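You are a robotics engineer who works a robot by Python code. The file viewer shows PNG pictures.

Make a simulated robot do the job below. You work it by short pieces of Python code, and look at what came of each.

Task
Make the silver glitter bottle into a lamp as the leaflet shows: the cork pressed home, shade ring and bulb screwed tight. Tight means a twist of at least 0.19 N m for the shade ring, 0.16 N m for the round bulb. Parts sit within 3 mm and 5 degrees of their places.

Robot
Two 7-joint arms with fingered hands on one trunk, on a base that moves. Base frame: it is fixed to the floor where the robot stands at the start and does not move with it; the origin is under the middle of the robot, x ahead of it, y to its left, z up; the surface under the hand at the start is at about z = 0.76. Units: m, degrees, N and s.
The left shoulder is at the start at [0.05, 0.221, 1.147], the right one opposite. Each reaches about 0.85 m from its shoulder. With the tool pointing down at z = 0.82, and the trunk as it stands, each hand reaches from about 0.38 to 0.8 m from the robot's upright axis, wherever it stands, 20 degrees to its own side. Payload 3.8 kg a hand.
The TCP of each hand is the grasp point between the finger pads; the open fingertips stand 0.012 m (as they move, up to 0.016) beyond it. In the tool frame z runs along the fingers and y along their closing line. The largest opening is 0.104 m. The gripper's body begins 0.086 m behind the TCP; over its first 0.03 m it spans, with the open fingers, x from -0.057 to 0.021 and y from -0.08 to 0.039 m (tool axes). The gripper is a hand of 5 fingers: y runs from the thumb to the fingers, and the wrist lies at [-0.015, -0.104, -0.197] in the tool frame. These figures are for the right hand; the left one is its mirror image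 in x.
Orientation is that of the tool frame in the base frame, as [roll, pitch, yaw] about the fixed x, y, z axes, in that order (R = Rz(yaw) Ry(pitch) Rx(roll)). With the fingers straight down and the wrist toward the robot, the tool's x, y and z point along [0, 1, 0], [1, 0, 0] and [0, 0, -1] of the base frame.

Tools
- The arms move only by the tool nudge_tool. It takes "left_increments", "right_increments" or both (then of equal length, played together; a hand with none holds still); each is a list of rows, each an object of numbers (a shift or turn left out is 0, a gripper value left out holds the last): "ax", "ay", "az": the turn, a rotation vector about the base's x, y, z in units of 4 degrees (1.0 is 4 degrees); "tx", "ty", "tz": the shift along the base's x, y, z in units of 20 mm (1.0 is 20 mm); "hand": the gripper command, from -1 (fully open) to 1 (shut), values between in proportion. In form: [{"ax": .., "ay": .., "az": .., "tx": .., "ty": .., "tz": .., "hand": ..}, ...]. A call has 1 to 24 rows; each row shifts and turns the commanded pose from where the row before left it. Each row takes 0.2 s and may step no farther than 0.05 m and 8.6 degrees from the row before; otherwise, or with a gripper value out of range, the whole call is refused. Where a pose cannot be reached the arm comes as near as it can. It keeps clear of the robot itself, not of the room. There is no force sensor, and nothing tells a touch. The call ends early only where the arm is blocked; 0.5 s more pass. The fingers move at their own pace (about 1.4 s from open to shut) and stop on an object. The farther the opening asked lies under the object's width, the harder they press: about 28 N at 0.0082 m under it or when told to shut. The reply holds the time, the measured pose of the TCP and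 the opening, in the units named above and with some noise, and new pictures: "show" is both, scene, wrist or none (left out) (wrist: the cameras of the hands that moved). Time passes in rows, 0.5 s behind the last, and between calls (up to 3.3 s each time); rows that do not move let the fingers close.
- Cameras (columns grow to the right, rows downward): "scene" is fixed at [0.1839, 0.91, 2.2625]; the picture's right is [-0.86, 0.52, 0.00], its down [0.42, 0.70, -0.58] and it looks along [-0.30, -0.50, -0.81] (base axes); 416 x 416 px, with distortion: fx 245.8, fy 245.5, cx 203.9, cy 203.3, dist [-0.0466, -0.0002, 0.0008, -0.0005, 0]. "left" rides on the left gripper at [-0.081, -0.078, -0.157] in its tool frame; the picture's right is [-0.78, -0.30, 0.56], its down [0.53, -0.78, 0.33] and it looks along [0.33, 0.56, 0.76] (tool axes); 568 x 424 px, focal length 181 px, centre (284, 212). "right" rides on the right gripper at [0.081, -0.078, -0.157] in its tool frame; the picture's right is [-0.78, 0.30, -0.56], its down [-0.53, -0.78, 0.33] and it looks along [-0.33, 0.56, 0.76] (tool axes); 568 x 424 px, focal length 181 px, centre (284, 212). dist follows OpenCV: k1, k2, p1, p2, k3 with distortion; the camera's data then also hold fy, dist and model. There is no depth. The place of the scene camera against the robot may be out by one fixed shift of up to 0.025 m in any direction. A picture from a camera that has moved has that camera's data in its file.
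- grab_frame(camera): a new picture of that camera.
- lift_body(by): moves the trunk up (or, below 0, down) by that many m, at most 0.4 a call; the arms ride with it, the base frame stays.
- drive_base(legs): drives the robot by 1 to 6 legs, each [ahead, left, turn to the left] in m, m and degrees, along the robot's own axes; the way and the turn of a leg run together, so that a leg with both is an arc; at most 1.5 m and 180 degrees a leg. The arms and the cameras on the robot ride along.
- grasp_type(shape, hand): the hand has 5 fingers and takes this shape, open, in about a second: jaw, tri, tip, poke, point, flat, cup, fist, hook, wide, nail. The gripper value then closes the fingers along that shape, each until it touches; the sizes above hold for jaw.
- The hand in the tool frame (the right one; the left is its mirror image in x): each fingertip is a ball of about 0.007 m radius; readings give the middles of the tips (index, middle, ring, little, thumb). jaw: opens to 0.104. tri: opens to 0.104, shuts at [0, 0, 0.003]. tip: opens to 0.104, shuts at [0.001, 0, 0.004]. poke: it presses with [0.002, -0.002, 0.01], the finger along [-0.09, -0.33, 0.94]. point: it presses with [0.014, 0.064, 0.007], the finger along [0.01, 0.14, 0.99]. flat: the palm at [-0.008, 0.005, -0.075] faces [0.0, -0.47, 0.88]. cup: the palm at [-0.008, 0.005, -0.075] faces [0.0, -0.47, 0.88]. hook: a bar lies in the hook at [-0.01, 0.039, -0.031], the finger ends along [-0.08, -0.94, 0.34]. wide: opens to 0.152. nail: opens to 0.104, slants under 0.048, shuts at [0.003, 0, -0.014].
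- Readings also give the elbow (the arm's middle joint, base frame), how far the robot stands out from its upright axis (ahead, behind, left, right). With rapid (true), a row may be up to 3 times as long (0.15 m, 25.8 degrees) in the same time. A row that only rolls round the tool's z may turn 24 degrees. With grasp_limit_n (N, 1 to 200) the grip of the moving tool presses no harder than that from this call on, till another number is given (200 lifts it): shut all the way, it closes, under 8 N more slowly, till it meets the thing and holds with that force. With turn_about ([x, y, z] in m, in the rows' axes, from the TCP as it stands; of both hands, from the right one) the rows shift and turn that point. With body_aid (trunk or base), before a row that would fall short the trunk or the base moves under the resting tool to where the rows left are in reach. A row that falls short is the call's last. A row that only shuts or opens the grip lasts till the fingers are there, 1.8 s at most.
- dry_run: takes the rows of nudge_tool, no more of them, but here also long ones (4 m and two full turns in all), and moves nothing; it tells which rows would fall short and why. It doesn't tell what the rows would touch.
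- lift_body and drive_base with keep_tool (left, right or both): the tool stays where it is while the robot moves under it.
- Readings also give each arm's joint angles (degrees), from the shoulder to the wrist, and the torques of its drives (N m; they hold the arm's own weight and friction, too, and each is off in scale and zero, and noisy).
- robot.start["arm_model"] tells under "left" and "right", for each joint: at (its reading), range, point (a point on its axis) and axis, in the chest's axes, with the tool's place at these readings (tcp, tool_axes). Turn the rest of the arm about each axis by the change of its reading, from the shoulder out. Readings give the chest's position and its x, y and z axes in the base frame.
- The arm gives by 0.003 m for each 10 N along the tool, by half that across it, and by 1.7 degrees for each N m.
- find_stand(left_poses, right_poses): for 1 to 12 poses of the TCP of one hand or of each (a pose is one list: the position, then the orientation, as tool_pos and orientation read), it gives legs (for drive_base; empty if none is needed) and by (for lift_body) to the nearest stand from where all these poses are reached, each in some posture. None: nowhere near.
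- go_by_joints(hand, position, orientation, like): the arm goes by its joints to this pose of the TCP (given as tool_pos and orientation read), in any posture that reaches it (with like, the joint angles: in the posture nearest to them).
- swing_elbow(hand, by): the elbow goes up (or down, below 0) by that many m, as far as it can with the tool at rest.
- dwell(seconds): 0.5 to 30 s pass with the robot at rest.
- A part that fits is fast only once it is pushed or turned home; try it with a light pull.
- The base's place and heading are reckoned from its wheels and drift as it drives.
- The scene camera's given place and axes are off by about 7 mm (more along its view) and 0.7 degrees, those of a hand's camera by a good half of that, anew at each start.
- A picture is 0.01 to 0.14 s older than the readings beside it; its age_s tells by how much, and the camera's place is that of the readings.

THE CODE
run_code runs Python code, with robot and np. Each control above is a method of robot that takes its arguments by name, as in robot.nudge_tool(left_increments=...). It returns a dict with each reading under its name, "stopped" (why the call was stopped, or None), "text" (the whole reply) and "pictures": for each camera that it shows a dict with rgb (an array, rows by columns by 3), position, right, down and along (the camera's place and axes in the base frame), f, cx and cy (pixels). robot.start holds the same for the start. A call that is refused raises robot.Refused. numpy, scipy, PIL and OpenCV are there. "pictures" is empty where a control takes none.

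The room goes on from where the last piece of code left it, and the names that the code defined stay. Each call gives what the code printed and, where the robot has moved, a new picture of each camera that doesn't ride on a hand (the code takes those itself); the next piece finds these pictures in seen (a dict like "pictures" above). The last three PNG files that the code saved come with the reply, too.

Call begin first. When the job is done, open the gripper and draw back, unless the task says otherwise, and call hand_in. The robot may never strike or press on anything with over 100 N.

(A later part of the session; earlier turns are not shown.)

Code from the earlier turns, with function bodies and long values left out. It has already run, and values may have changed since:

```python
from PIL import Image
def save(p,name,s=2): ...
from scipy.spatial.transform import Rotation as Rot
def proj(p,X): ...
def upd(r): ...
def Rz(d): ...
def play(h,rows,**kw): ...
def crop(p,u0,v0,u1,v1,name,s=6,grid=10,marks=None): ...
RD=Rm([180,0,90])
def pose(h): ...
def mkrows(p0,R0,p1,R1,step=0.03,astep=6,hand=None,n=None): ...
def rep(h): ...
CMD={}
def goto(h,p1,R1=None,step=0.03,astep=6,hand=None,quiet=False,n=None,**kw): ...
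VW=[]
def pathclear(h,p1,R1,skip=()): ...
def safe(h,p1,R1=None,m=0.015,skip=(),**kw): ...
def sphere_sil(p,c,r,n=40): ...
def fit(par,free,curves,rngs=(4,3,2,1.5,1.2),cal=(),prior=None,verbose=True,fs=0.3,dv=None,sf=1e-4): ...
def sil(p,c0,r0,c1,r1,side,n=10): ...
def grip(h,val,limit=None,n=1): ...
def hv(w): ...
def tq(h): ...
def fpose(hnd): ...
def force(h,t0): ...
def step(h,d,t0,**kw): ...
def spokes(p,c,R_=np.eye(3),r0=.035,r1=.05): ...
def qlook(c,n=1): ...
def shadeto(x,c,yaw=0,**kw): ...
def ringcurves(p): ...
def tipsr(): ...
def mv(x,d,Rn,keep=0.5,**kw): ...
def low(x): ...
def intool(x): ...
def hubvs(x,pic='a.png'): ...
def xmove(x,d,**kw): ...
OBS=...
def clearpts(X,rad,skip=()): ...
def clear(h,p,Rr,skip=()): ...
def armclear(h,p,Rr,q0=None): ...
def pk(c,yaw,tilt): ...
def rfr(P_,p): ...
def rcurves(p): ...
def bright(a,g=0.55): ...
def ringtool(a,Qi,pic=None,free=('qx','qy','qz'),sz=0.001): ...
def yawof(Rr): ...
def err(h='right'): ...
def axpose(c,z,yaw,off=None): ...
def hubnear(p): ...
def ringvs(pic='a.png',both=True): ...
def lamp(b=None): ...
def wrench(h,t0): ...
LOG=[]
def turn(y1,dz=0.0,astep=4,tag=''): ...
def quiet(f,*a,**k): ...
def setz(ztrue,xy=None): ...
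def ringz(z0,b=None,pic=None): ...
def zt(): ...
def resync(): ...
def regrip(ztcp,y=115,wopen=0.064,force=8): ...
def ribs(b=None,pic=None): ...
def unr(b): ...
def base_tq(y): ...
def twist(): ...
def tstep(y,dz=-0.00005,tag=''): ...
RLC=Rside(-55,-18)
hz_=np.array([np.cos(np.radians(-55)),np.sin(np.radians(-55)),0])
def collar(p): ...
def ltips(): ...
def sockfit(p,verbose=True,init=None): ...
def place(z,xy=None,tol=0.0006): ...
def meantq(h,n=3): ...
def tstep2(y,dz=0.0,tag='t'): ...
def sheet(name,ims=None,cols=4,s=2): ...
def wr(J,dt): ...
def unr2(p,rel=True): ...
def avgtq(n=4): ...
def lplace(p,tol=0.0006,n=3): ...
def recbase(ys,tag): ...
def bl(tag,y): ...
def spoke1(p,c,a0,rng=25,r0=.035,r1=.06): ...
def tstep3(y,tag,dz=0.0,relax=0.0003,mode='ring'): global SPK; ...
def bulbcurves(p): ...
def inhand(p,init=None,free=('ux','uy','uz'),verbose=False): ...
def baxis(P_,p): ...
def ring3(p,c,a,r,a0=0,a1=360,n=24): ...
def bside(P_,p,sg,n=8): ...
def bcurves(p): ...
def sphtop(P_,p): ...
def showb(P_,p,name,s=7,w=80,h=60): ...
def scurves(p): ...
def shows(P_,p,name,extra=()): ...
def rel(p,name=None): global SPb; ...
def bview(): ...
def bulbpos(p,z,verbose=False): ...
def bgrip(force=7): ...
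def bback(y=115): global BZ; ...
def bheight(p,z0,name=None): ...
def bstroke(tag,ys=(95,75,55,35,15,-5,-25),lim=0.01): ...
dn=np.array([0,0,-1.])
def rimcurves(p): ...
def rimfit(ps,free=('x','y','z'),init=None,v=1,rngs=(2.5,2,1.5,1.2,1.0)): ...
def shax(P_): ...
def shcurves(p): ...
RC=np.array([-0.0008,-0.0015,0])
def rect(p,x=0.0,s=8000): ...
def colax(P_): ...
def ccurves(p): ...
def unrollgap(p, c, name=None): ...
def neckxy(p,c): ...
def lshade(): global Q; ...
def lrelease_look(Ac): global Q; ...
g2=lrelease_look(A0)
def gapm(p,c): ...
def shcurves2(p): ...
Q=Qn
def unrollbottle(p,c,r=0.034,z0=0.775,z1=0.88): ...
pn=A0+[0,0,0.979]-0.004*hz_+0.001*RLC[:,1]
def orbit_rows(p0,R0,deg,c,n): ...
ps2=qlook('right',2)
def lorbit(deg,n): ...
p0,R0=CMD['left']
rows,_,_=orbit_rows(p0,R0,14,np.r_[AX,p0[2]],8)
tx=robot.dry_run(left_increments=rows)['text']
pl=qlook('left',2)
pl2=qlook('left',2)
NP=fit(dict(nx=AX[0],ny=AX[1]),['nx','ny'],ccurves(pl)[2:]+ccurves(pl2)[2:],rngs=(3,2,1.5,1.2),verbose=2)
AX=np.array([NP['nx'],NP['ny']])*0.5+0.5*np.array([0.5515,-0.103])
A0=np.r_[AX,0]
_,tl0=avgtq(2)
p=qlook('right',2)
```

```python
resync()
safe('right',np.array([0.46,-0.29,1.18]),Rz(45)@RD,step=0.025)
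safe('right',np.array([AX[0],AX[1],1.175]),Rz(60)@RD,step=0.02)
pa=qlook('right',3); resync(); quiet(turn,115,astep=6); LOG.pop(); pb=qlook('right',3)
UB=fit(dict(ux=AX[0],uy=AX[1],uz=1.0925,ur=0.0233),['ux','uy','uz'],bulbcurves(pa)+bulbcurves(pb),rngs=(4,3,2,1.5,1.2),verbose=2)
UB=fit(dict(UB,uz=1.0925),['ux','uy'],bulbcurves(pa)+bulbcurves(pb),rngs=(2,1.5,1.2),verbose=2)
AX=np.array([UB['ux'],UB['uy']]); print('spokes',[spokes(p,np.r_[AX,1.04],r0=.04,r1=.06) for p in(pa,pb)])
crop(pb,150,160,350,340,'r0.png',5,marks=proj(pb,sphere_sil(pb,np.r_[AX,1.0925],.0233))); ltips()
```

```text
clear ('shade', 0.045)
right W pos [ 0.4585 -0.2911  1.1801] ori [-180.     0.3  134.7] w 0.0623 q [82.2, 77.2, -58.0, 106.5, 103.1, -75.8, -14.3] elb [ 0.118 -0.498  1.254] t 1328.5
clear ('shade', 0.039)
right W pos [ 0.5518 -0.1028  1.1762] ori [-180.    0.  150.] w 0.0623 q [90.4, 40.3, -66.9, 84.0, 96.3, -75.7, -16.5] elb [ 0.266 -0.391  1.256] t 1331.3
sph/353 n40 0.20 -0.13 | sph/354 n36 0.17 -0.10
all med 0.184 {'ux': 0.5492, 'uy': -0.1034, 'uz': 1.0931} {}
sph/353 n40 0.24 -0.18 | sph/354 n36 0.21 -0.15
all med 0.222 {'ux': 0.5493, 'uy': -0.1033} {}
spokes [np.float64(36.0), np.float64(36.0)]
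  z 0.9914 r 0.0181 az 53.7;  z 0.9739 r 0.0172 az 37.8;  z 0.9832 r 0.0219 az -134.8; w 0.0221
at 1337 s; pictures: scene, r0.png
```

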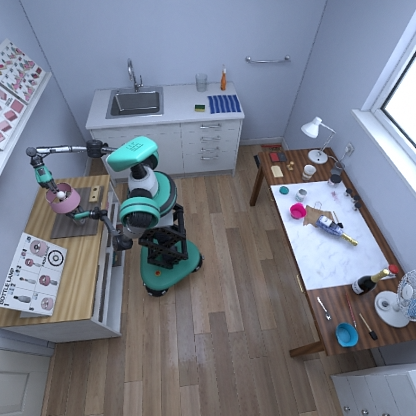

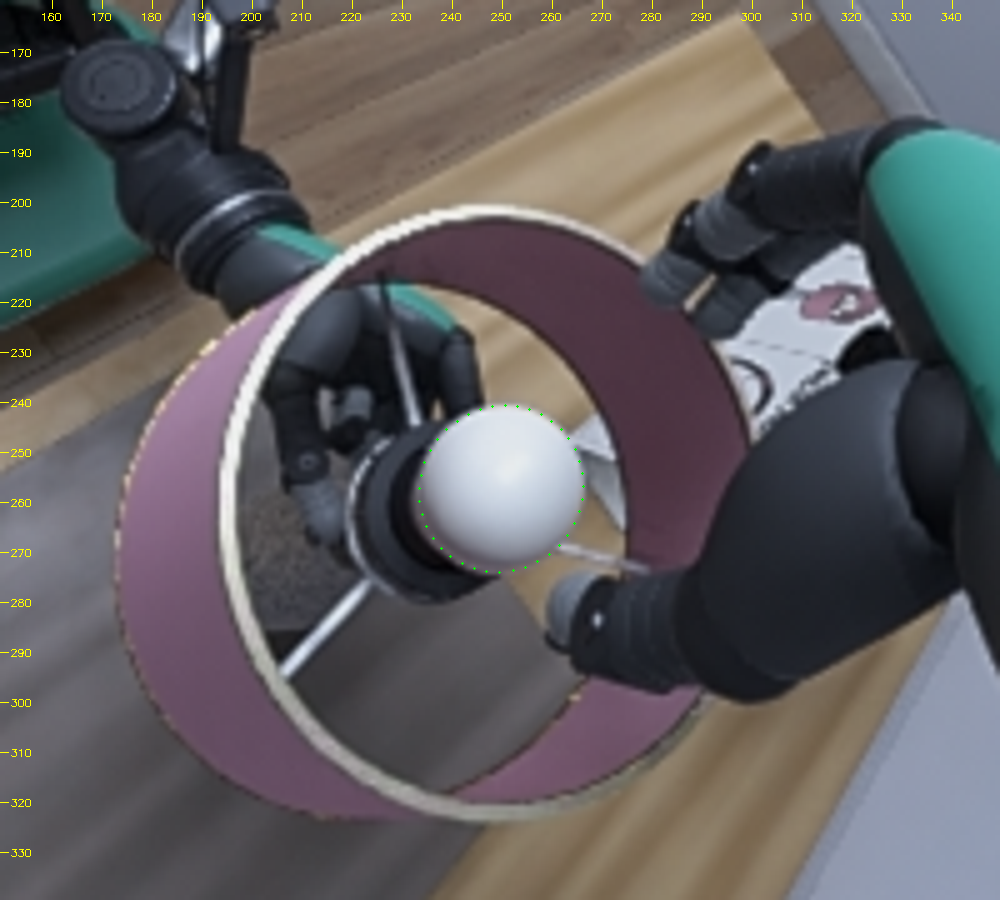

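```python
quiet(grip,'left',1,limit=15,n=2)
place(1.135); place(1.11); place(1.096); t0,tl0=avgtq(2)
quiet(grip,'right',1,limit=3,n=3); quiet(grip,'right',1,limit=8,n=2); tipsr(); print(force('right',t0).round(1))
for i in range(3):
    e,F=step('right',np.array([0,0,-0.0008]),t0)
    if F[2]<-2.5: break
GI=[]
def hstep(y):
    turn(y,astep=4,tag='H'); p=qlook('right',1); t_,R_=p['tool']; sp=spokes(p,np.r_[(t_+R_@RC)[:2],1.04],r0=.04,r1=.06)
    pl=qlook('left',1); GI.append(unrollgap(pl,neckxy(pl,AX))[:330]); print('     spoke',sp,'twist %.1f'%twist(),'L',force('left',tl0).round(1)); return sp
for y in (100,80,60,40): sp=hstep(y)
sheet('s.png',GI,cols=4,s=0.7)
```

```text
tips [[0.009, 0.023, 0.004], [-0.0095, 0.0239, 0.0042], [0.0, -0.0311, 0.0035]] 0.0371
[ 0.2 -0.   0.7]
cmd z 1.0952 lag [-0.1  0.   0.2] F [ 0.3 -0.4  1.4] w 0.0367 [25.12  0.86  7.62  2.32  0.66  0.11 -0.14]
cmd z 1.0944 lag [0.2 0.4 1.5] F [ 0.9 -0.  -0.7] w 0.0367 [23.82  0.8   7.27  2.14  0.44  0.25 -0.19]
cmd z 1.0936 lag [0.3 0.6 2.1] F [ 0.5  0.2 -2.9] w 0.0369 [22.66  0.76  6.57  2.23  0.28  0.2  -0.18]
H yaw  100 z 1.0958 cmd 1.0936 xy [-0.3  0.9] lag [-0.1  0.8  2.3] dyaw 0.10 t567 [ 0.31  0.4  -0.08] l567 [-1.27  0.39 -0.13] w 0.0359
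     spoke 25.5 twist 0.1 L [ 0.  -0.2 -0.1]
H yaw   80 z 1.0947 cmd 1.0936 xy [-1.8  0.2] lag [-1.7  0.1  1.1] dyaw 0.30 t567 [ 0.16  0.32 -0.14] l567 [-1.22  0.61 -0.09] w 0.0362
     spoke 9.0 twist -0.5 L [-2.1  1.  -0.5]
H yaw   60 z 1.0944 cmd 1.0936 xy [-1.5  0.5] lag [-1.3  0.4  0.8] dyaw 0.30 t567 [ 0.    0.27 -0.15] l567 [-1.    0.64 -0.22] w 0.0361
     spoke 111.5 twist -0.5 L [-1.2  0.8 -1.1]
H yaw   40 z 1.0942 cmd 1.0936 xy [-1.2 -0.1] lag [-1.  -0.3  0.7] dyaw 0.00 t567 [-0.27  0.52 -0.08] l567 [-0.97  0.65 -0.2 ] w 0.0368
     spoke 92.5 twist -1.4 L [-0.7  1.1 -1.2]
at 1358 s; pictures: scene, s.png
```

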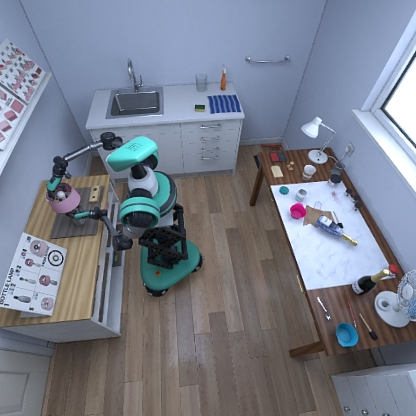

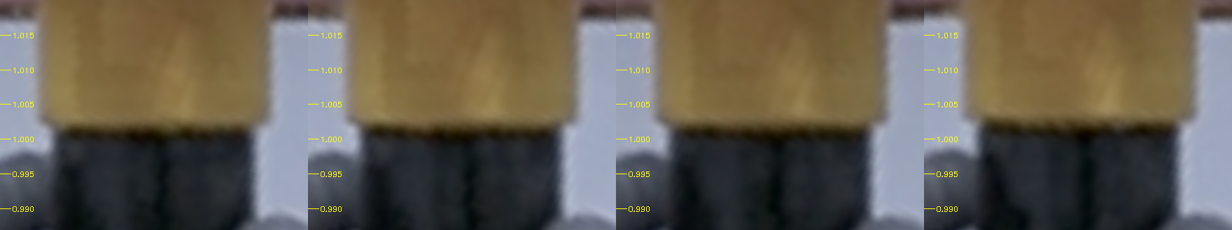

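```python
GI=[]
for y in (22,5): sp=hstep(y)
quiet(grip,'right',1,limit=3,n=1); quiet(grip,'right',hv(0.064)); resync()
goto('right',CMD['right'][0]+[0,0,0.025],step=0.006,quiet=True); goto('right',np.r_[CMD['right'][0][:2],1.175],step=0.012,quiet=True)
quiet(turn,45,astep=6); LOG.pop()
def topcheck(name=None):
    global AX,A0
    p=qlook('right',3); UB=fit(dict(ux=AX[0],uy=AX[1],uz=1.093,ur=0.0233),['ux','uy'],bulbcurves(p),rngs=(4,3,2,1.5,1.2),verbose=0)
    AX=np.array([UB['ux'],UB['uy']]); A0=np.r_[AX,0]; print('bulb',AX,'spokes',spokes(p,np.r_[AX,1.04],r0=.04,r1=.06))
    if name: crop(p,150,160,350,340,name,5)
    return p
topcheck('r0.png')
safe('right',np.array([0.46,-0.29,1.18]),Rz(45)@RD,step=0.025)
safe('right',np.array([0.46,-0.29,0.90]),Rz(45)@RD,step=0.025)
p=qlook('right',3); sheet('u.png',[unrollbottle(p,AX,z0=.785,z1=.85)],cols=1,s=1.0)
pl=qlook('left',3); Image.fromarray(unrollgap(pl,neckxy(pl,AX))).save('s.png')
Qn=fit(dict(Q,x=AX[0],y=AX[1]),['x','y','z','a','b'],shcurves2(pl)[1:],rngs=(3,2,1.5),verbose=1)
```

```text
H yaw   22 z 1.0948 cmd 1.0936 xy [-0.1 -0.9] lag [ 0.1 -1.   1.2] dyaw -0.20 t567 [-0.36  0.2  -0.09] l567 [-0.94  0.54 -0.15] w 0.0360
     spoke 69.5 twist -1.4 L [-0.3  0.4 -0.9]
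H yaw    5 z 1.0944 cmd 1.0936 xy [-0.4 -1. ] lag [-0.2 -1.1  0.8] dyaw -0.10 t567 [-0.48  0.03 -0.08] l567 [-1.01  0.55 -0.17] w 0.0360
     spoke 53.5 twist -1.6 L [-1.   0.8 -1.7]
bulb [ 0.5482 -0.1063] spokes 58.0
clear ('shade', 0.039)
right W pos [ 0.4582 -0.2892  1.1796] ori [-179.8    0.1  134.9] w 0.0633 q [80.8, 76.9, -56.5, 106.6, 102.9, -76.1, -14.3] elb [ 0.116 -0.5    1.256] t 1373.9
clear ('shade', 0.046)
right W pos [ 0.4591 -0.2909  0.8989] ori [-179.8    0.1  134.9] w 0.0633 q [58.2, 76.1, -76.8, 103.3, 92.8, -37.6, -25.8] elb [ 0.113 -0.498  1.203] t 1376.9
all med 0.194 {'x': 0.5482, 'y': -0.1056, 'z': 1.0406, 'a': 0.0101, 'b': -0.0118} {}
at 1380 s; pictures: scene, r0.png, u.png, s.png
```

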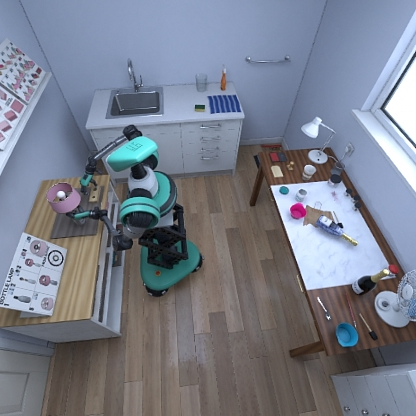

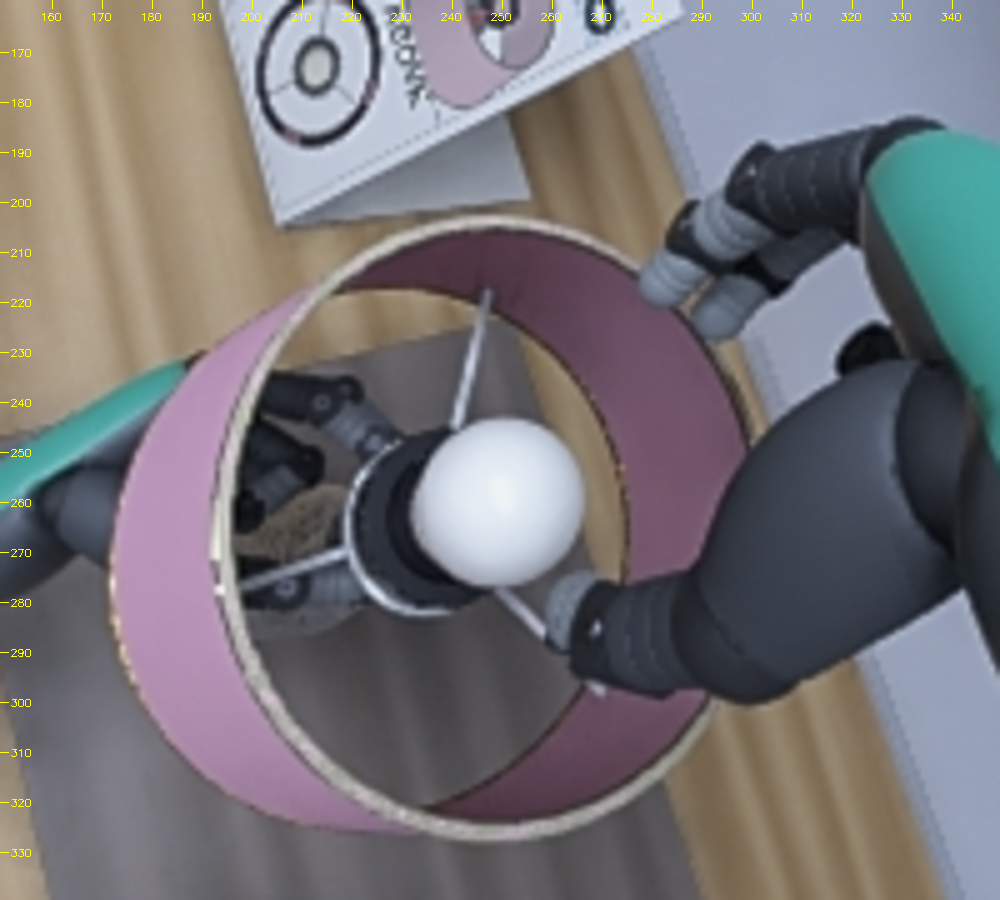

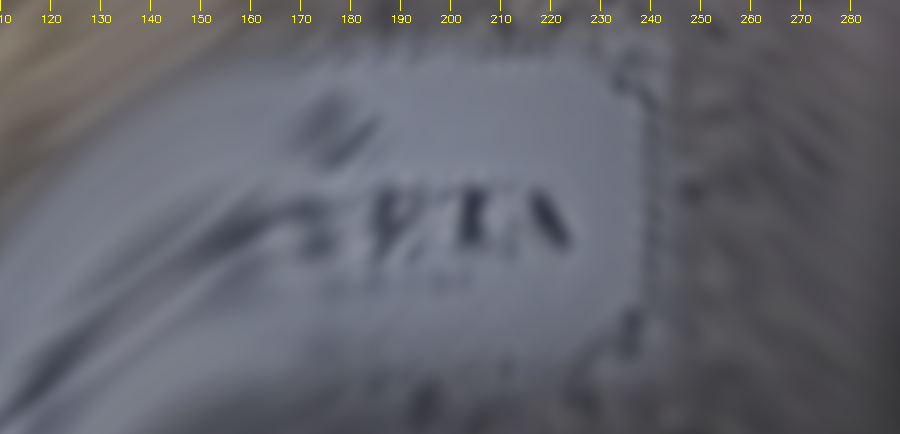

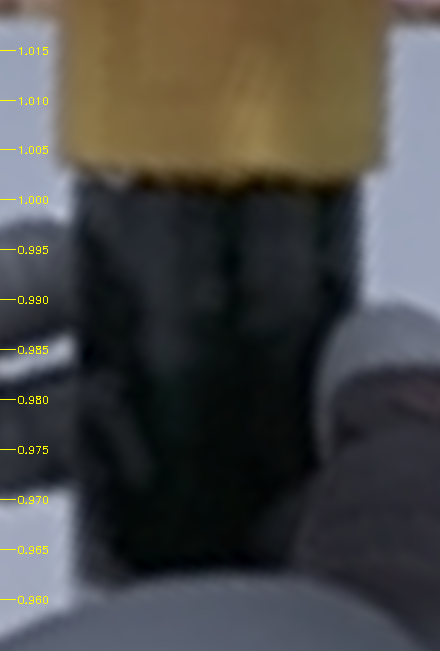

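```python
quiet(grip,'left',1,limit=4,n=2); quiet(grip,'left',hv(0.06)); upd(robot.dwell(seconds=1.0))
pl=qlook('left',2); lorbit(-13,6); CMD['left']=(CMD['left'][0],CMD['left'][1]); pl2=qlook('left',2); prr=qlook('right',2)
def nkc(p,z0,z1): return [('n',p,lambda P_,p,s=s:sil(p,np.array([P_['nx'],P_['ny'],z0]),.01444,np.array([P_['nx'],P_['ny'],z1]),.01444,s,12),0,False) for s in (1,-1)]
NP=fit(dict(nx=0.5485,ny=-0.1045),['nx','ny'],ccurves(pl)[2:]+ccurves(pl2)[2:]+nkc(prr,0.962,0.985),rngs=(3,2,1.5,1.2),verbose=2)
Qn=fit(dict(Q,x=AX[0],y=AX[1]),['x','y','z','a','b'],shcurves2(pl2)[1:],rngs=(3,2,1.5),verbose=1)
print(np.degrees(Rot.from_matrix(CMD['left'][1]@RLC.T).as_rotvec()))
crop(prr,270,20,370,120,'r.png',8,marks=np.vstack([proj(prr,c_[2](NP,prr)) for c_ in nkc(prr,0.962,0.985)]))
```

```text
z 0.9907 r 0.0433 az 40.9;  z 0.9735 r 0.0433 az 34.2;  z 0.9829 r 0.0324 az -150.0; w 0.0604
[ 1.8  0.6 -0.3]
n+/370 n9 0.53 -0.53 | n-/370 n12 0.36 -0.36 | n+/371 n10 0.11 +0.11 | n-/371 n12 0.21 +0.21 | n/372 n12 0.08 +0.08 | n/372 n11 0.79 -0.13
all med 0.244 {'nx': 0.5492, 'ny': -0.1039} {}
all med 0.249 {'x': 0.5473, 'y': -0.1056, 'z': 1.04, 'a': 0.0071, 'b': -0.0112} {}
[ 0. -0.  0.]
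at 1388 s; pictures: scene, r.png
```

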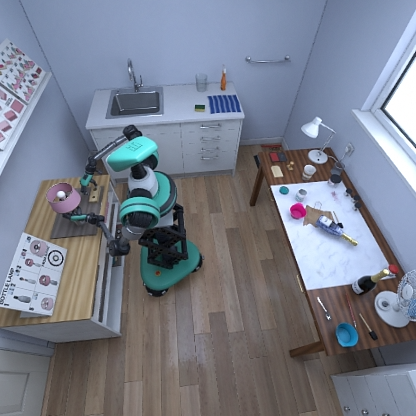

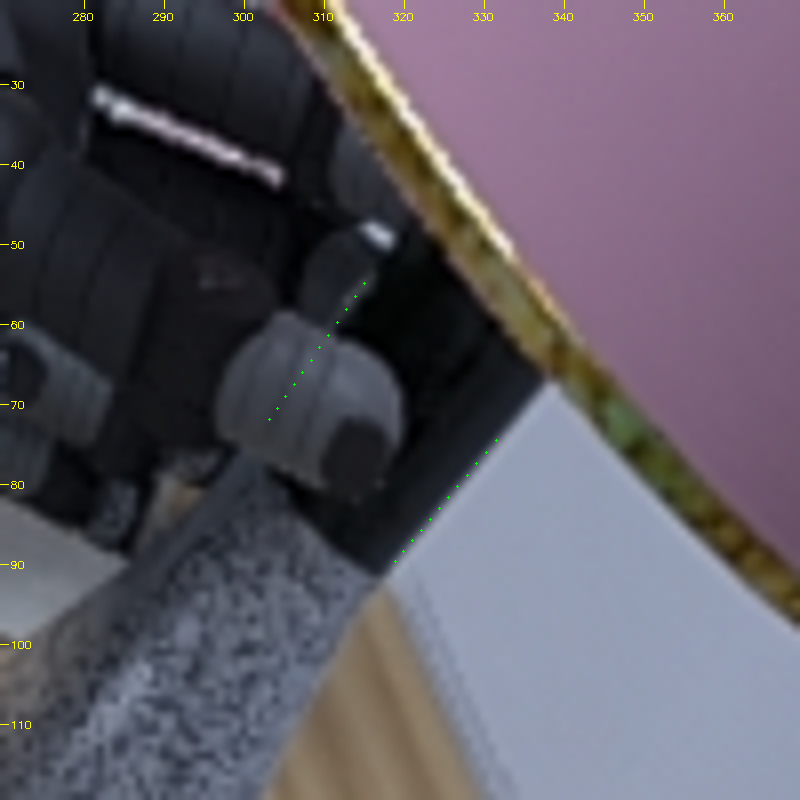

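```python
A0=np.array([0.5487,-0.1046,0]); AX=A0[:2].copy()
lplace(A0+[0,0,0.985]-0.0045*hz_+0.001*RLC[:,1])
lplace(A0+[0,0,1.0155]-0.0042*hz_+0.0015*RLC[:,1]); ltips()
tl0=tq('left')
for f in (4,10,16,22):
    quiet(grip,'left',1,limit=f,n=3); print(f,end=''); ltips(); print(force('left',tl0).round(1))
_,tl0=avgtq(2); z00=CMD['left'][0][2]
for i in range(10):
    e,F=step('left',np.array([0,0,-0.0015]),tl0); ltips()
    if F[2]<-16.5 or fpose('left')[0][2]<1.0115: break
upd(robot.dwell(seconds=1.0)); print(force('left',tl0).round(1))
goto('left',np.r_[CMD['left'][0][:2],z00-0.002],step=0.002,quiet=True); print(force('left',tl0).round(1))
quiet(grip,'left',1,limit=10,n=2); quiet(grip,'left',1,limit=4,n=2); quiet(grip,'left',hv(0.06)); upd(robot.dwell(seconds=1.0))
goto('left',A0-0.015*hz_+[0,0,1.003],RLC,step=0.004,quiet=True)
goto('left',A0-0.03*hz_+[0,0,0.993],RLC,step=0.005,quiet=True)
goto('left',A0-0.05*hz_+[0,0,0.975],RLC,step=0.006)
g3=qlook('left',4); c=neckxy(g3,AX); print(c); gapm(g3,c); gapm(VW[184],neckxy(VW[184],(0.560,-0.1023)))
Qn=fit(dict(Q,x=c[0],y=c[1]),['x','y','z','a','b'],shcurves2(g3)[1:],rngs=(3,2,1.5),verbose=0); Qn=fit(Qn,['x','y','z','a','b'],shcurves2(g3),rngs=(1.5,1.2,1.0),verbose=1)
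sheet('s.png',[unrollgap(VW[184],neckxy(VW[184],(0.560,-0.1023))),unrollgap(g2,neckxy(g2,(0.553,-0.1026))),unrollgap(g3,c)],cols=3,s=0.9)
```

```text
left at [ 0.5471 -0.101   0.9848] aim [ 0.5469 -0.1003  0.985 ]
left at [ 0.5471 -0.1011  1.0156] aim [ 0.5475 -0.1003  1.0155]
  z 1.0249 r 0.0380 az 39.2;  z 1.0078 r 0.0383 az 31.5;  z 1.0171 r 0.0375 az -146.6; w 0.0604
4  z 1.0249 r 0.0207 az 40.2;  z 1.0079 r 0.0209 az 27.0;  z 1.0162 r 0.0244 az -145.6; w 0.0279
[ 0.8 -1.7  0.1]
10  z 1.0243 r 0.0202 az 43.2;  z 1.0080 r 0.0207 az 27.6;  z 1.0163 r 0.0234 az -147.2; w 0.0258
[ 0.7 -1.6 -0.9]
16  z 1.0245 r 0.0203 az 43.8;  z 1.0089 r 0.0207 az 25.7;  z 1.0164 r 0.0233 az -147.6; w 0.0249
[ 1.6 -1.8 -0.5]
22  z 1.0250 r 0.0196 az 41.6;  z 1.0086 r 0.0199 az 26.7;  z 1.0169 r 0.0225 az -147.8; w 0.0243
[ 0.4 -1.6 -0.7]
cmd z 1.0137 lag [ 2.3 -0.4  1.7] F [-0.3  0.5 -1.8] w 0.0243 [ 7.64 -2.17  3.05  2.95 -0.69  0.08 -0.15]
  z 1.0247 r 0.0198 az 41.6;  z 1.0083 r 0.0200 az 26.8;  z 1.0167 r 0.0223 az -148.0; w 0.0243
cmd z 1.0122 lag [ 1.7 -0.7  2.8] F [-2.3  1.5 -3.8] w 0.0242 [ 6.34 -1.66  1.97  2.29 -0.52  0.   -0.18]
  z 1.0244 r 0.0191 az 42.3;  z 1.0076 r 0.0194 az 30.1;  z 1.0163 r 0.0230 az -148.2; w 0.0242
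cmd z 1.0107 lag [ 2.3 -0.5  3.9] F [-1.2  0.4 -5.1] w 0.0242 [ 6.45 -0.88  1.48  1.31 -0.4  -0.32 -0.23]
  z 1.0248 r 0.0192 az 43.4;  z 1.0071 r 0.0197 az 25.6;  z 1.0158 r 0.0223 az -147.6; w 0.0242
cmd z 1.0092 lag [2.3 0.3 4.9] F [-1.  -0.7 -8.3] w 0.0241 [ 4.65 -0.61  0.44  0.47 -0.05 -0.8  -0.37]
  z 1.0243 r 0.0198 az 45.4;  z 1.0071 r 0.0207 az 29.6;  z 1.0158 r 0.0218 az -148.9; w 0.0241
cmd z 1.0077 lag [2.2 0.5 5.9] F [-2.   0.1 -9.5] w 0.0238 [ 3.65 -0.36  0.   -0.26  0.07 -0.85 -0.36]
  z 1.0236 r 0.0211 az 44.3;  z 1.0067 r 0.0207 az 29.4;  z 1.0152 r 0.0218 az -149.5; w 0.0238
cmd z 1.0062 lag [1.9 0.8 7.7] F [ -0.6  -0.5 -10.3] w 0.0238 [ 3.39  0.03  0.28 -0.4   0.23 -0.97 -0.4 ]
  z 1.0239 r 0.0210 az 45.3;  z 1.0071 r 0.0205 az 30.4;  z 1.0156 r 0.0220 az -150.6; w 0.0238
cmd z 1.0047 lag [2.1 0.3 8.8] F [ -1.6  -0.4 -13.5] w 0.0237 [ 1.9   1.11 -1.1  -1.87  0.5  -1.32 -0.5 ]
  z 1.0235 r 0.0208 az 44.0;  z 1.0066 r 0.0204 az 28.7;  z 1.0164 r 0.0222 az -151.7; w 0.0237
cmd z 1.0032 lag [ 2.5 -0.   9.9] F [ -2.7   0.5 -14.9] w 0.0237 [ 0.96  1.55 -1.71 -2.02  0.69 -1.34 -0.51]
  z 1.0231 r 0.0209 az 42.9;  z 1.0063 r 0.0206 az 27.6;  z 1.0161 r 0.0220 az -150.6; w 0.0237
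cmd z 1.0017 lag [ 2.7 -0.3 11. ] F [ -0.4  -1.7 -16.4] w 0.0238 [ 0.29  1.51 -1.63 -2.92  0.83 -1.82 -0.66]
  z 1.0227 r 0.0208 az 41.9;  z 1.0059 r 0.0207 az 26.6;  z 1.0156 r 0.0220 az -149.9; w 0.0238
cmd z 1.0002 lag [ 2.4 -0.2 11.4] F [ -2.5  -0.5 -17.8] w 0.0227 [-0.44  1.95 -2.82 -3.04  0.97 -1.85 -0.62]
  z 1.0217 r 0.0207 az 42.7;  z 1.0062 r 0.0211 az 26.7;  z 1.0154 r 0.0213 az -148.5; w 0.0227
[ -1.8  -0.6 -17. ]
[ 0.8 -0.4  0.2]
left W pos [ 0.521  -0.0644  0.9748] ori [ -1.1  72.1 -56. ] w 0.0611 q [32.1, 19.2, -74.3, 82.0, 94.0, 53.4, 42.3] elb [0.168 0.29  1.008] t 1414.0
[ 0.5489 -0.1052]
373 collar [40.52 39.83 39.75 39.85 38.43] mean 39.68 glit 0.9623
184 collar [40.58 39.87 40.08 40.19 40.86] mean 40.32 glit 0.9620
all med 0.201 {'x': 0.5471, 'y': -0.1058, 'z': 1.0402, 'a': -0.0026, 'b': 0.0021} {}
at 1416 s; pictures: scene, s.png
```

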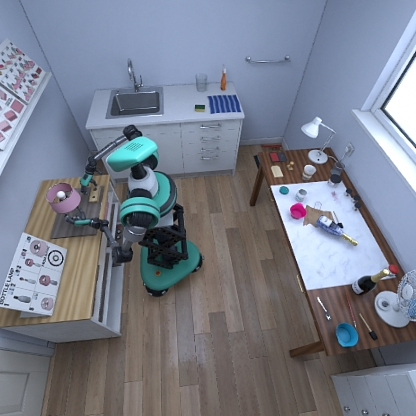

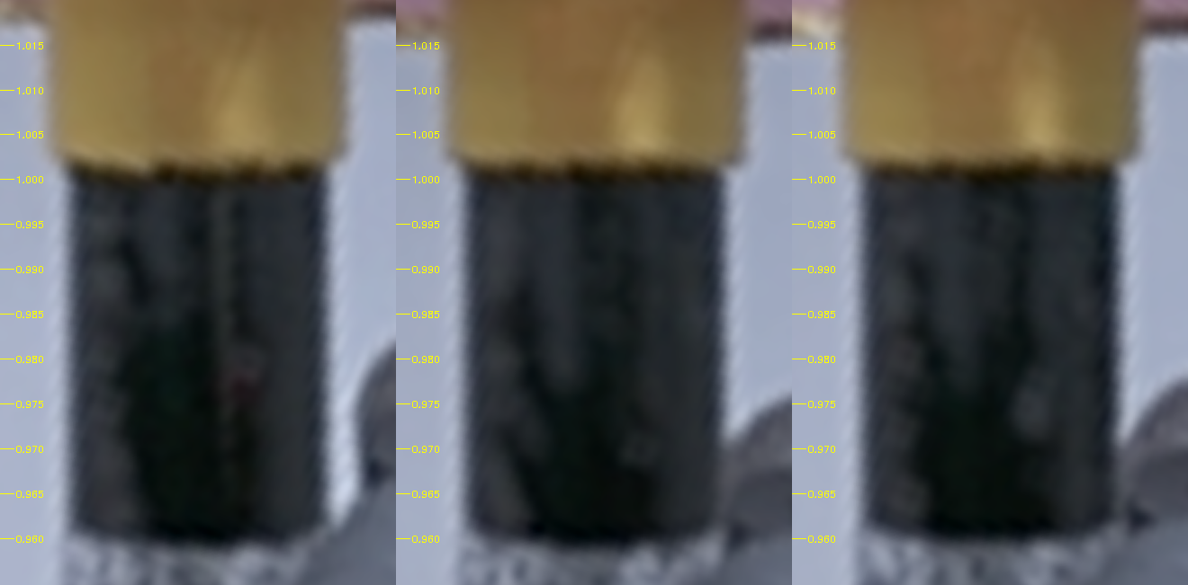

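```python
goto('left',A0-0.11*hz_+[0,0,0.972],RLC,step=0.012,quiet=True)
rows=mkrows(CMD['left'][0],RLC,np.array([0.46,0.08,0.98]),RLC,0.02,6); tx=robot.dry_run(left_increments=rows)['text']; print(tx.split('\n')[0])
print(pathclear('left',np.array([0.46,0.08,0.98]),RLC,()))
if tx.startswith('every row'): goto('left',np.array([0.46,0.08,0.98]),RLC,step=0.02)
quiet(grip,'left',-1)
for k in ('bottle','neck','shade'): OBS[k]=(AX[0],AX[1])+OBS[k][2:]
resync()
safe('right',np.array([0.46,-0.29,1.19]),Rz(45)@RD,step=0.025)
safe('right',np.array([0.60,-0.105,1.19]),Rz(45)@RD,step=0.02)
pf=qlook('right',3); crop(pf,120,170,340,370,'r0.png',5)
UB=fit(dict(ux=0.548,uy=-0.1055,uz=1.093,ur=0.0233),['ux','uy'],bulbcurves(pf),rngs=(4,3,2,1.5,1.2)); print('spokes',spokes(pf,[UB['ux'],UB['uy'],1.04],r0=.04,r1=.06))
pl=qlook('left',3); save(pl,'l.png',2)
```

```text
every row is in reach
('shade', 0.041)
left W pos [0.4608 0.079  0.9795] ori [ -1.1  72.1 -56. ] w 0.0611 q [25.3, 47.3, -74.6, 103.8, 91.1, 57.2, 50.7] elb [0.113 0.413 1.056] t 1419.2
clear ('shade', 0.043)
right W pos [ 0.4581 -0.2894  1.1905] ori [-179.8    0.1  134.9] w 0.0633 q [81.7, 76.0, -55.7, 105.8, 103.0, -77.9, -13.9] elb [ 0.121 -0.497  1.256] t 1427.7
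clear ('shade', 0.054)
right W pos [ 0.6001 -0.1061  1.1916] ori [-179.8    0.1  134.9] w 0.0633 q [92.7, 33.8, -66.6, 74.4, 86.5, -76.0, -5.1] elb [ 0.284 -0.358  1.268] t 1431.3
all med 0.177 {'ux': 0.5491, 'uy': -0.1057} {}
spokes 58.0
at 1440 s; pictures: scene, r0.png, l.png
```

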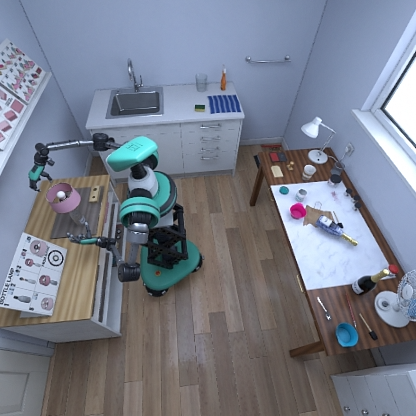

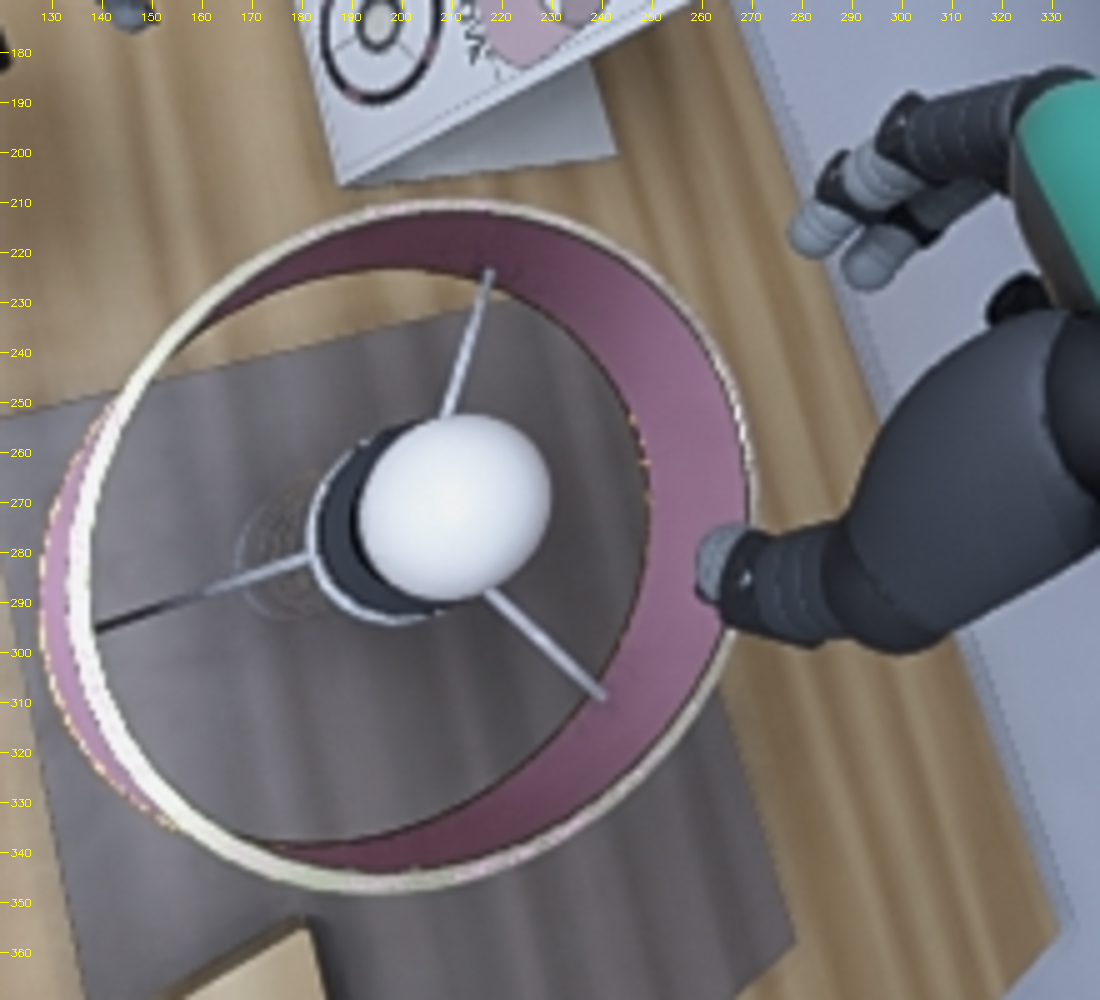

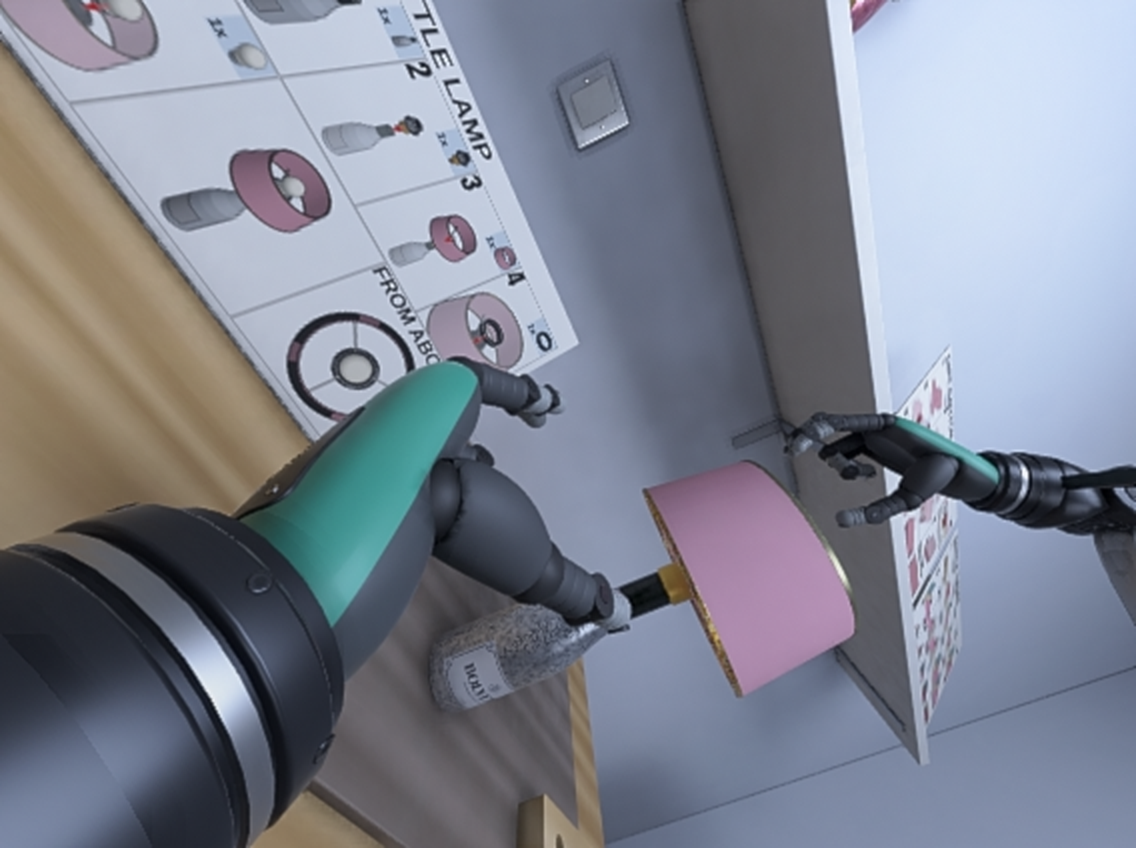

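```python
resync()
safe('right',np.array([0.47,-0.36,1.19]),Rz(30)@RD,step=0.025)
safe('right',np.array([0.47,-0.36,1.02]),Rz(30)@RD,step=0.025)
quiet(grip,'right',-1)
upd(robot.dwell(seconds=8))
pl2=qlook('left',3); pr=qlook('right',3)
for p in (pl,pl2):
    Qn=fit(dict(Q,x=0.548,y=-0.1056,z=1.040,a=0,b=0),['x','y','z','a','b'],shcurves2(p)[1:4],rngs=(3,2,1.5),verbose=1)
print(np.abs(pl['rgb'][230:360,200:440].astype(int)-pl2['rgb'][230:360,200:440]).mean())
crop(bright(pl2,0.8),200,215,440,375,'l.png',5); save(pr,'r.png',2); rep('left'); rep('right')
```

```text
clear ('shade', 0.055)
right W pos [ 0.4702 -0.3592  1.1898] ori [-179.9    0.3  120. ] w 0.0633 q [83.0, 81.6, -57.3, 102.3, 99.0, -76.2, -8.4] elb [ 0.095 -0.503  1.259] t 1445.4
clear ('shade', 0.116)
right W pos [ 0.4705 -0.3585  1.0201] ori [-179.9    0.2  120. ] w 0.0633 q [65.0, 86.8, -67.3, 107.2, 94.5, -49.4, -12.6] elb [ 0.07  -0.508  1.244] t 1447.8
all med 0.076 {'x': 0.5436, 'y': -0.101, 'z': 1.0335, 'a': 0.0085, 'b': 0.0079} {}
all med 0.069 {'x': 0.5431, 'y': -0.1009, 'z': 1.0339, 'a': 0.0058, 'b': 0.0064} {}
4.405256410256411
left W pos [0.4609 0.0786 0.9804] ori [ -1.1  72.1 -55.9] w 0.0976 q [25.4, 47.4, -74.5, 103.9, 91.1, 57.1, 50.7] elb [0.114 0.417 1.051] t 1464.8
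right W pos [ 0.4704 -0.3584  1.0206] ori [-179.9    0.3  120. ] w 0.1013 q [65.0, 86.8, -67.2, 107.2, 94.5, -49.4, -12.5] elb [ 0.07  -0.508  1.244] t 1464.8
at 1466 s; pictures: scene, l.png, r.png
```

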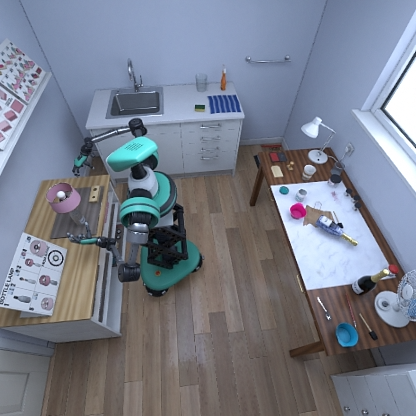

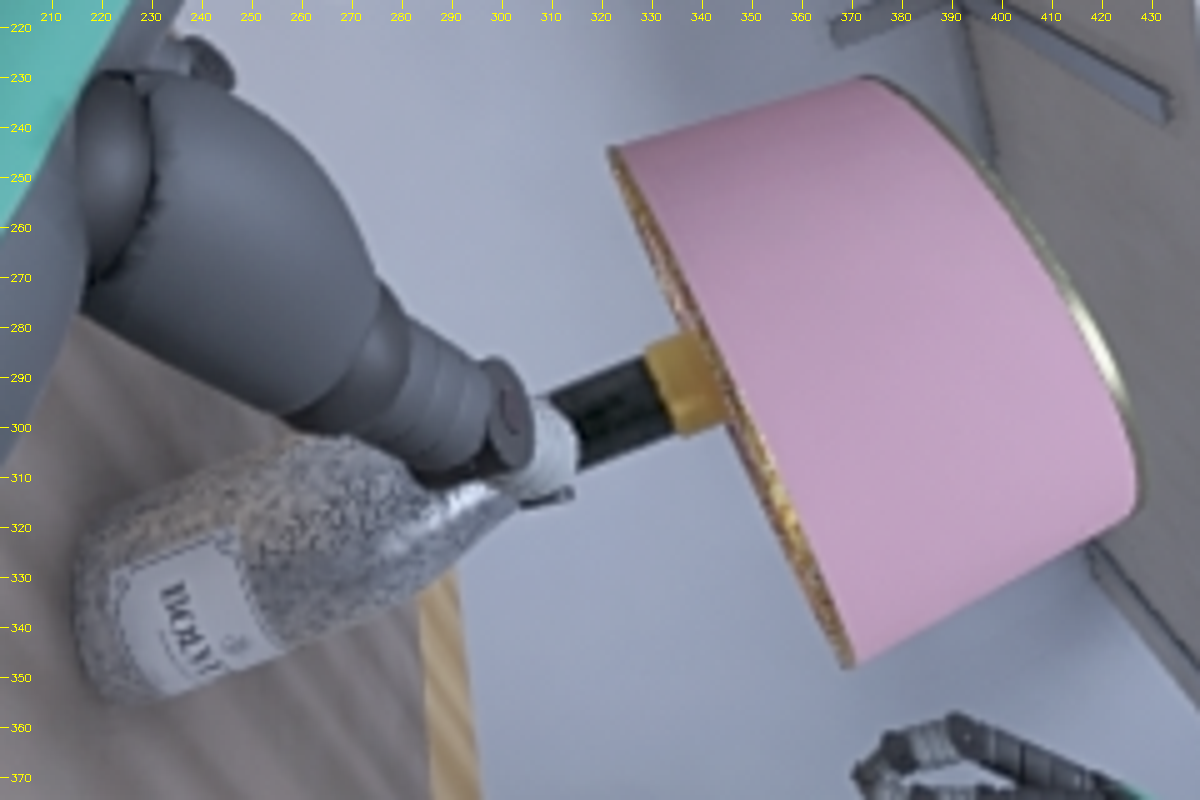

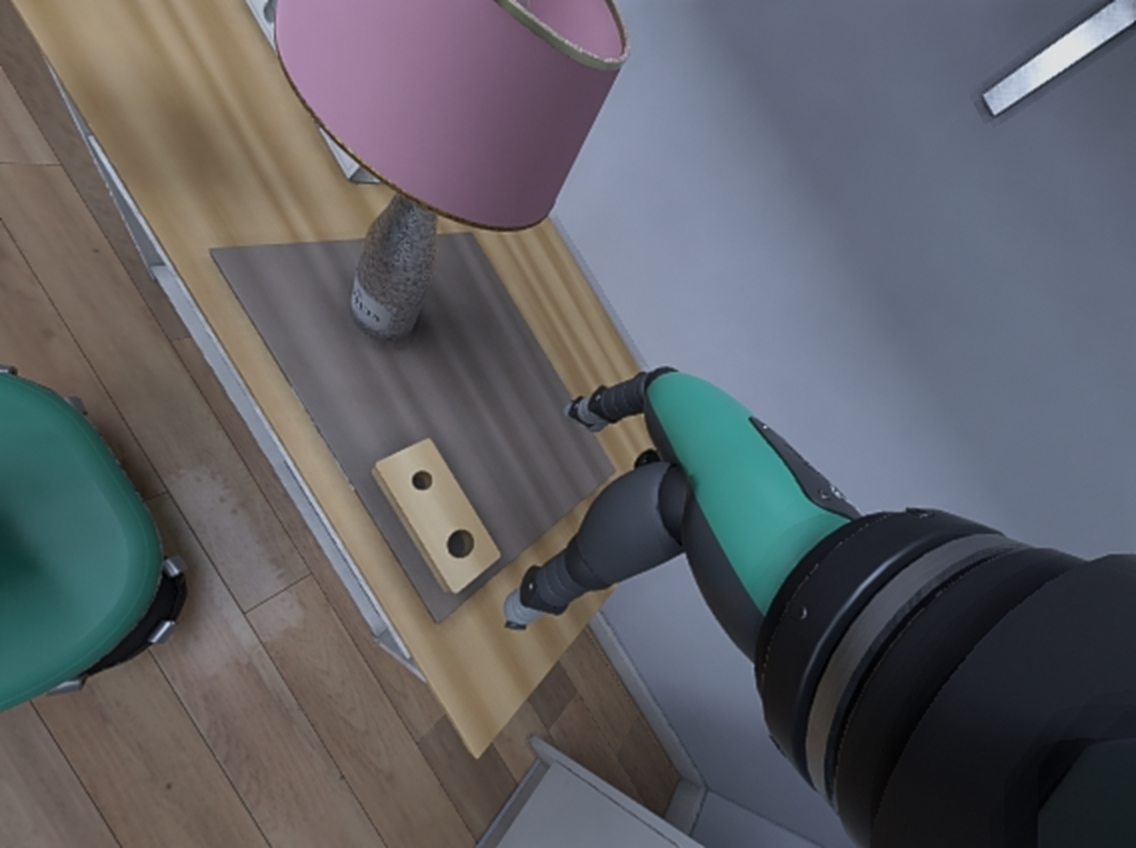

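```python
Qe=dict(Q,x=0.5475,y=-0.1056,z=1.0401,a=0,b=0)
crop(bright(pl2,0.8),305,215,445,360,'l.png',7,marks=np.vstack([proj(pl2,c_[2](Qe,pl2)) for c_ in shcurves2(pl2)]+[proj(pl2,ring3(pl2,np.array([0.5485,-0.105,1.0008]),dn,.0166,-90,90,12))]))
```

```text
at 1466 s; pictures: l.png
```

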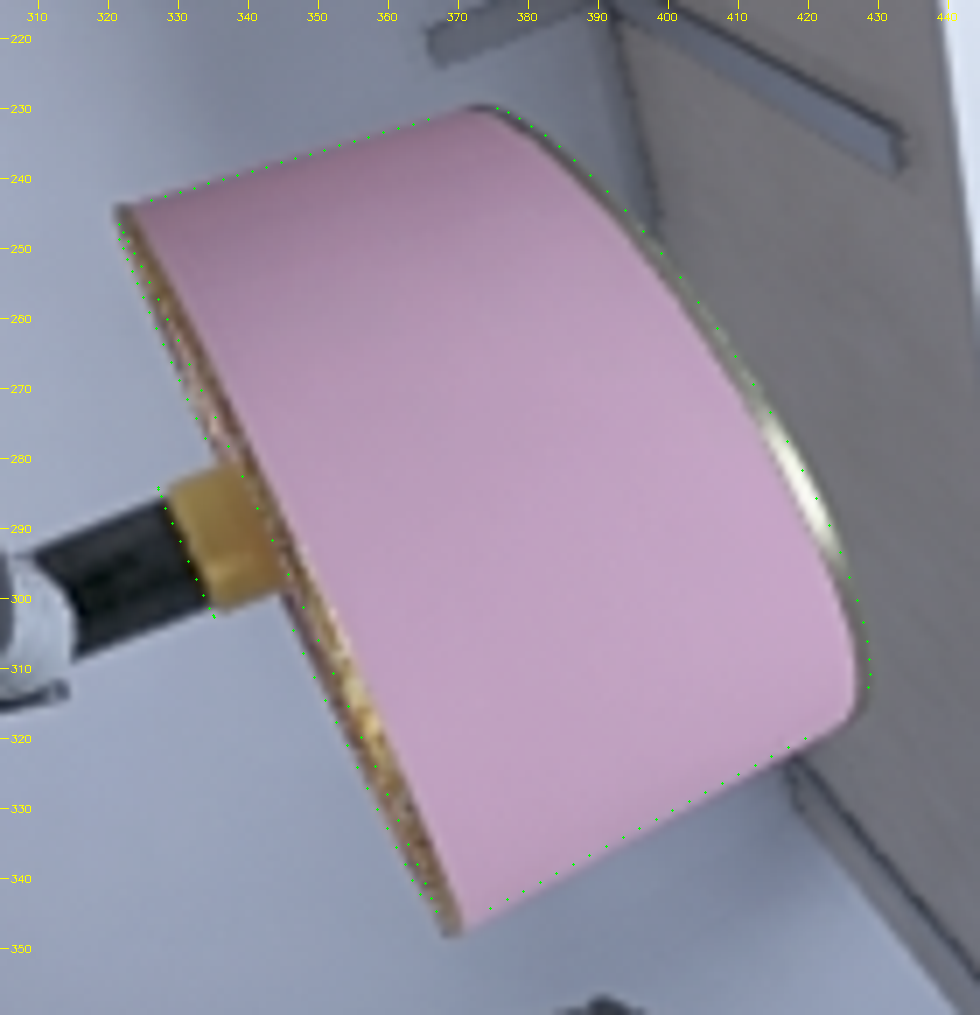

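Request:
hand_in()

```text
Handed in.
```

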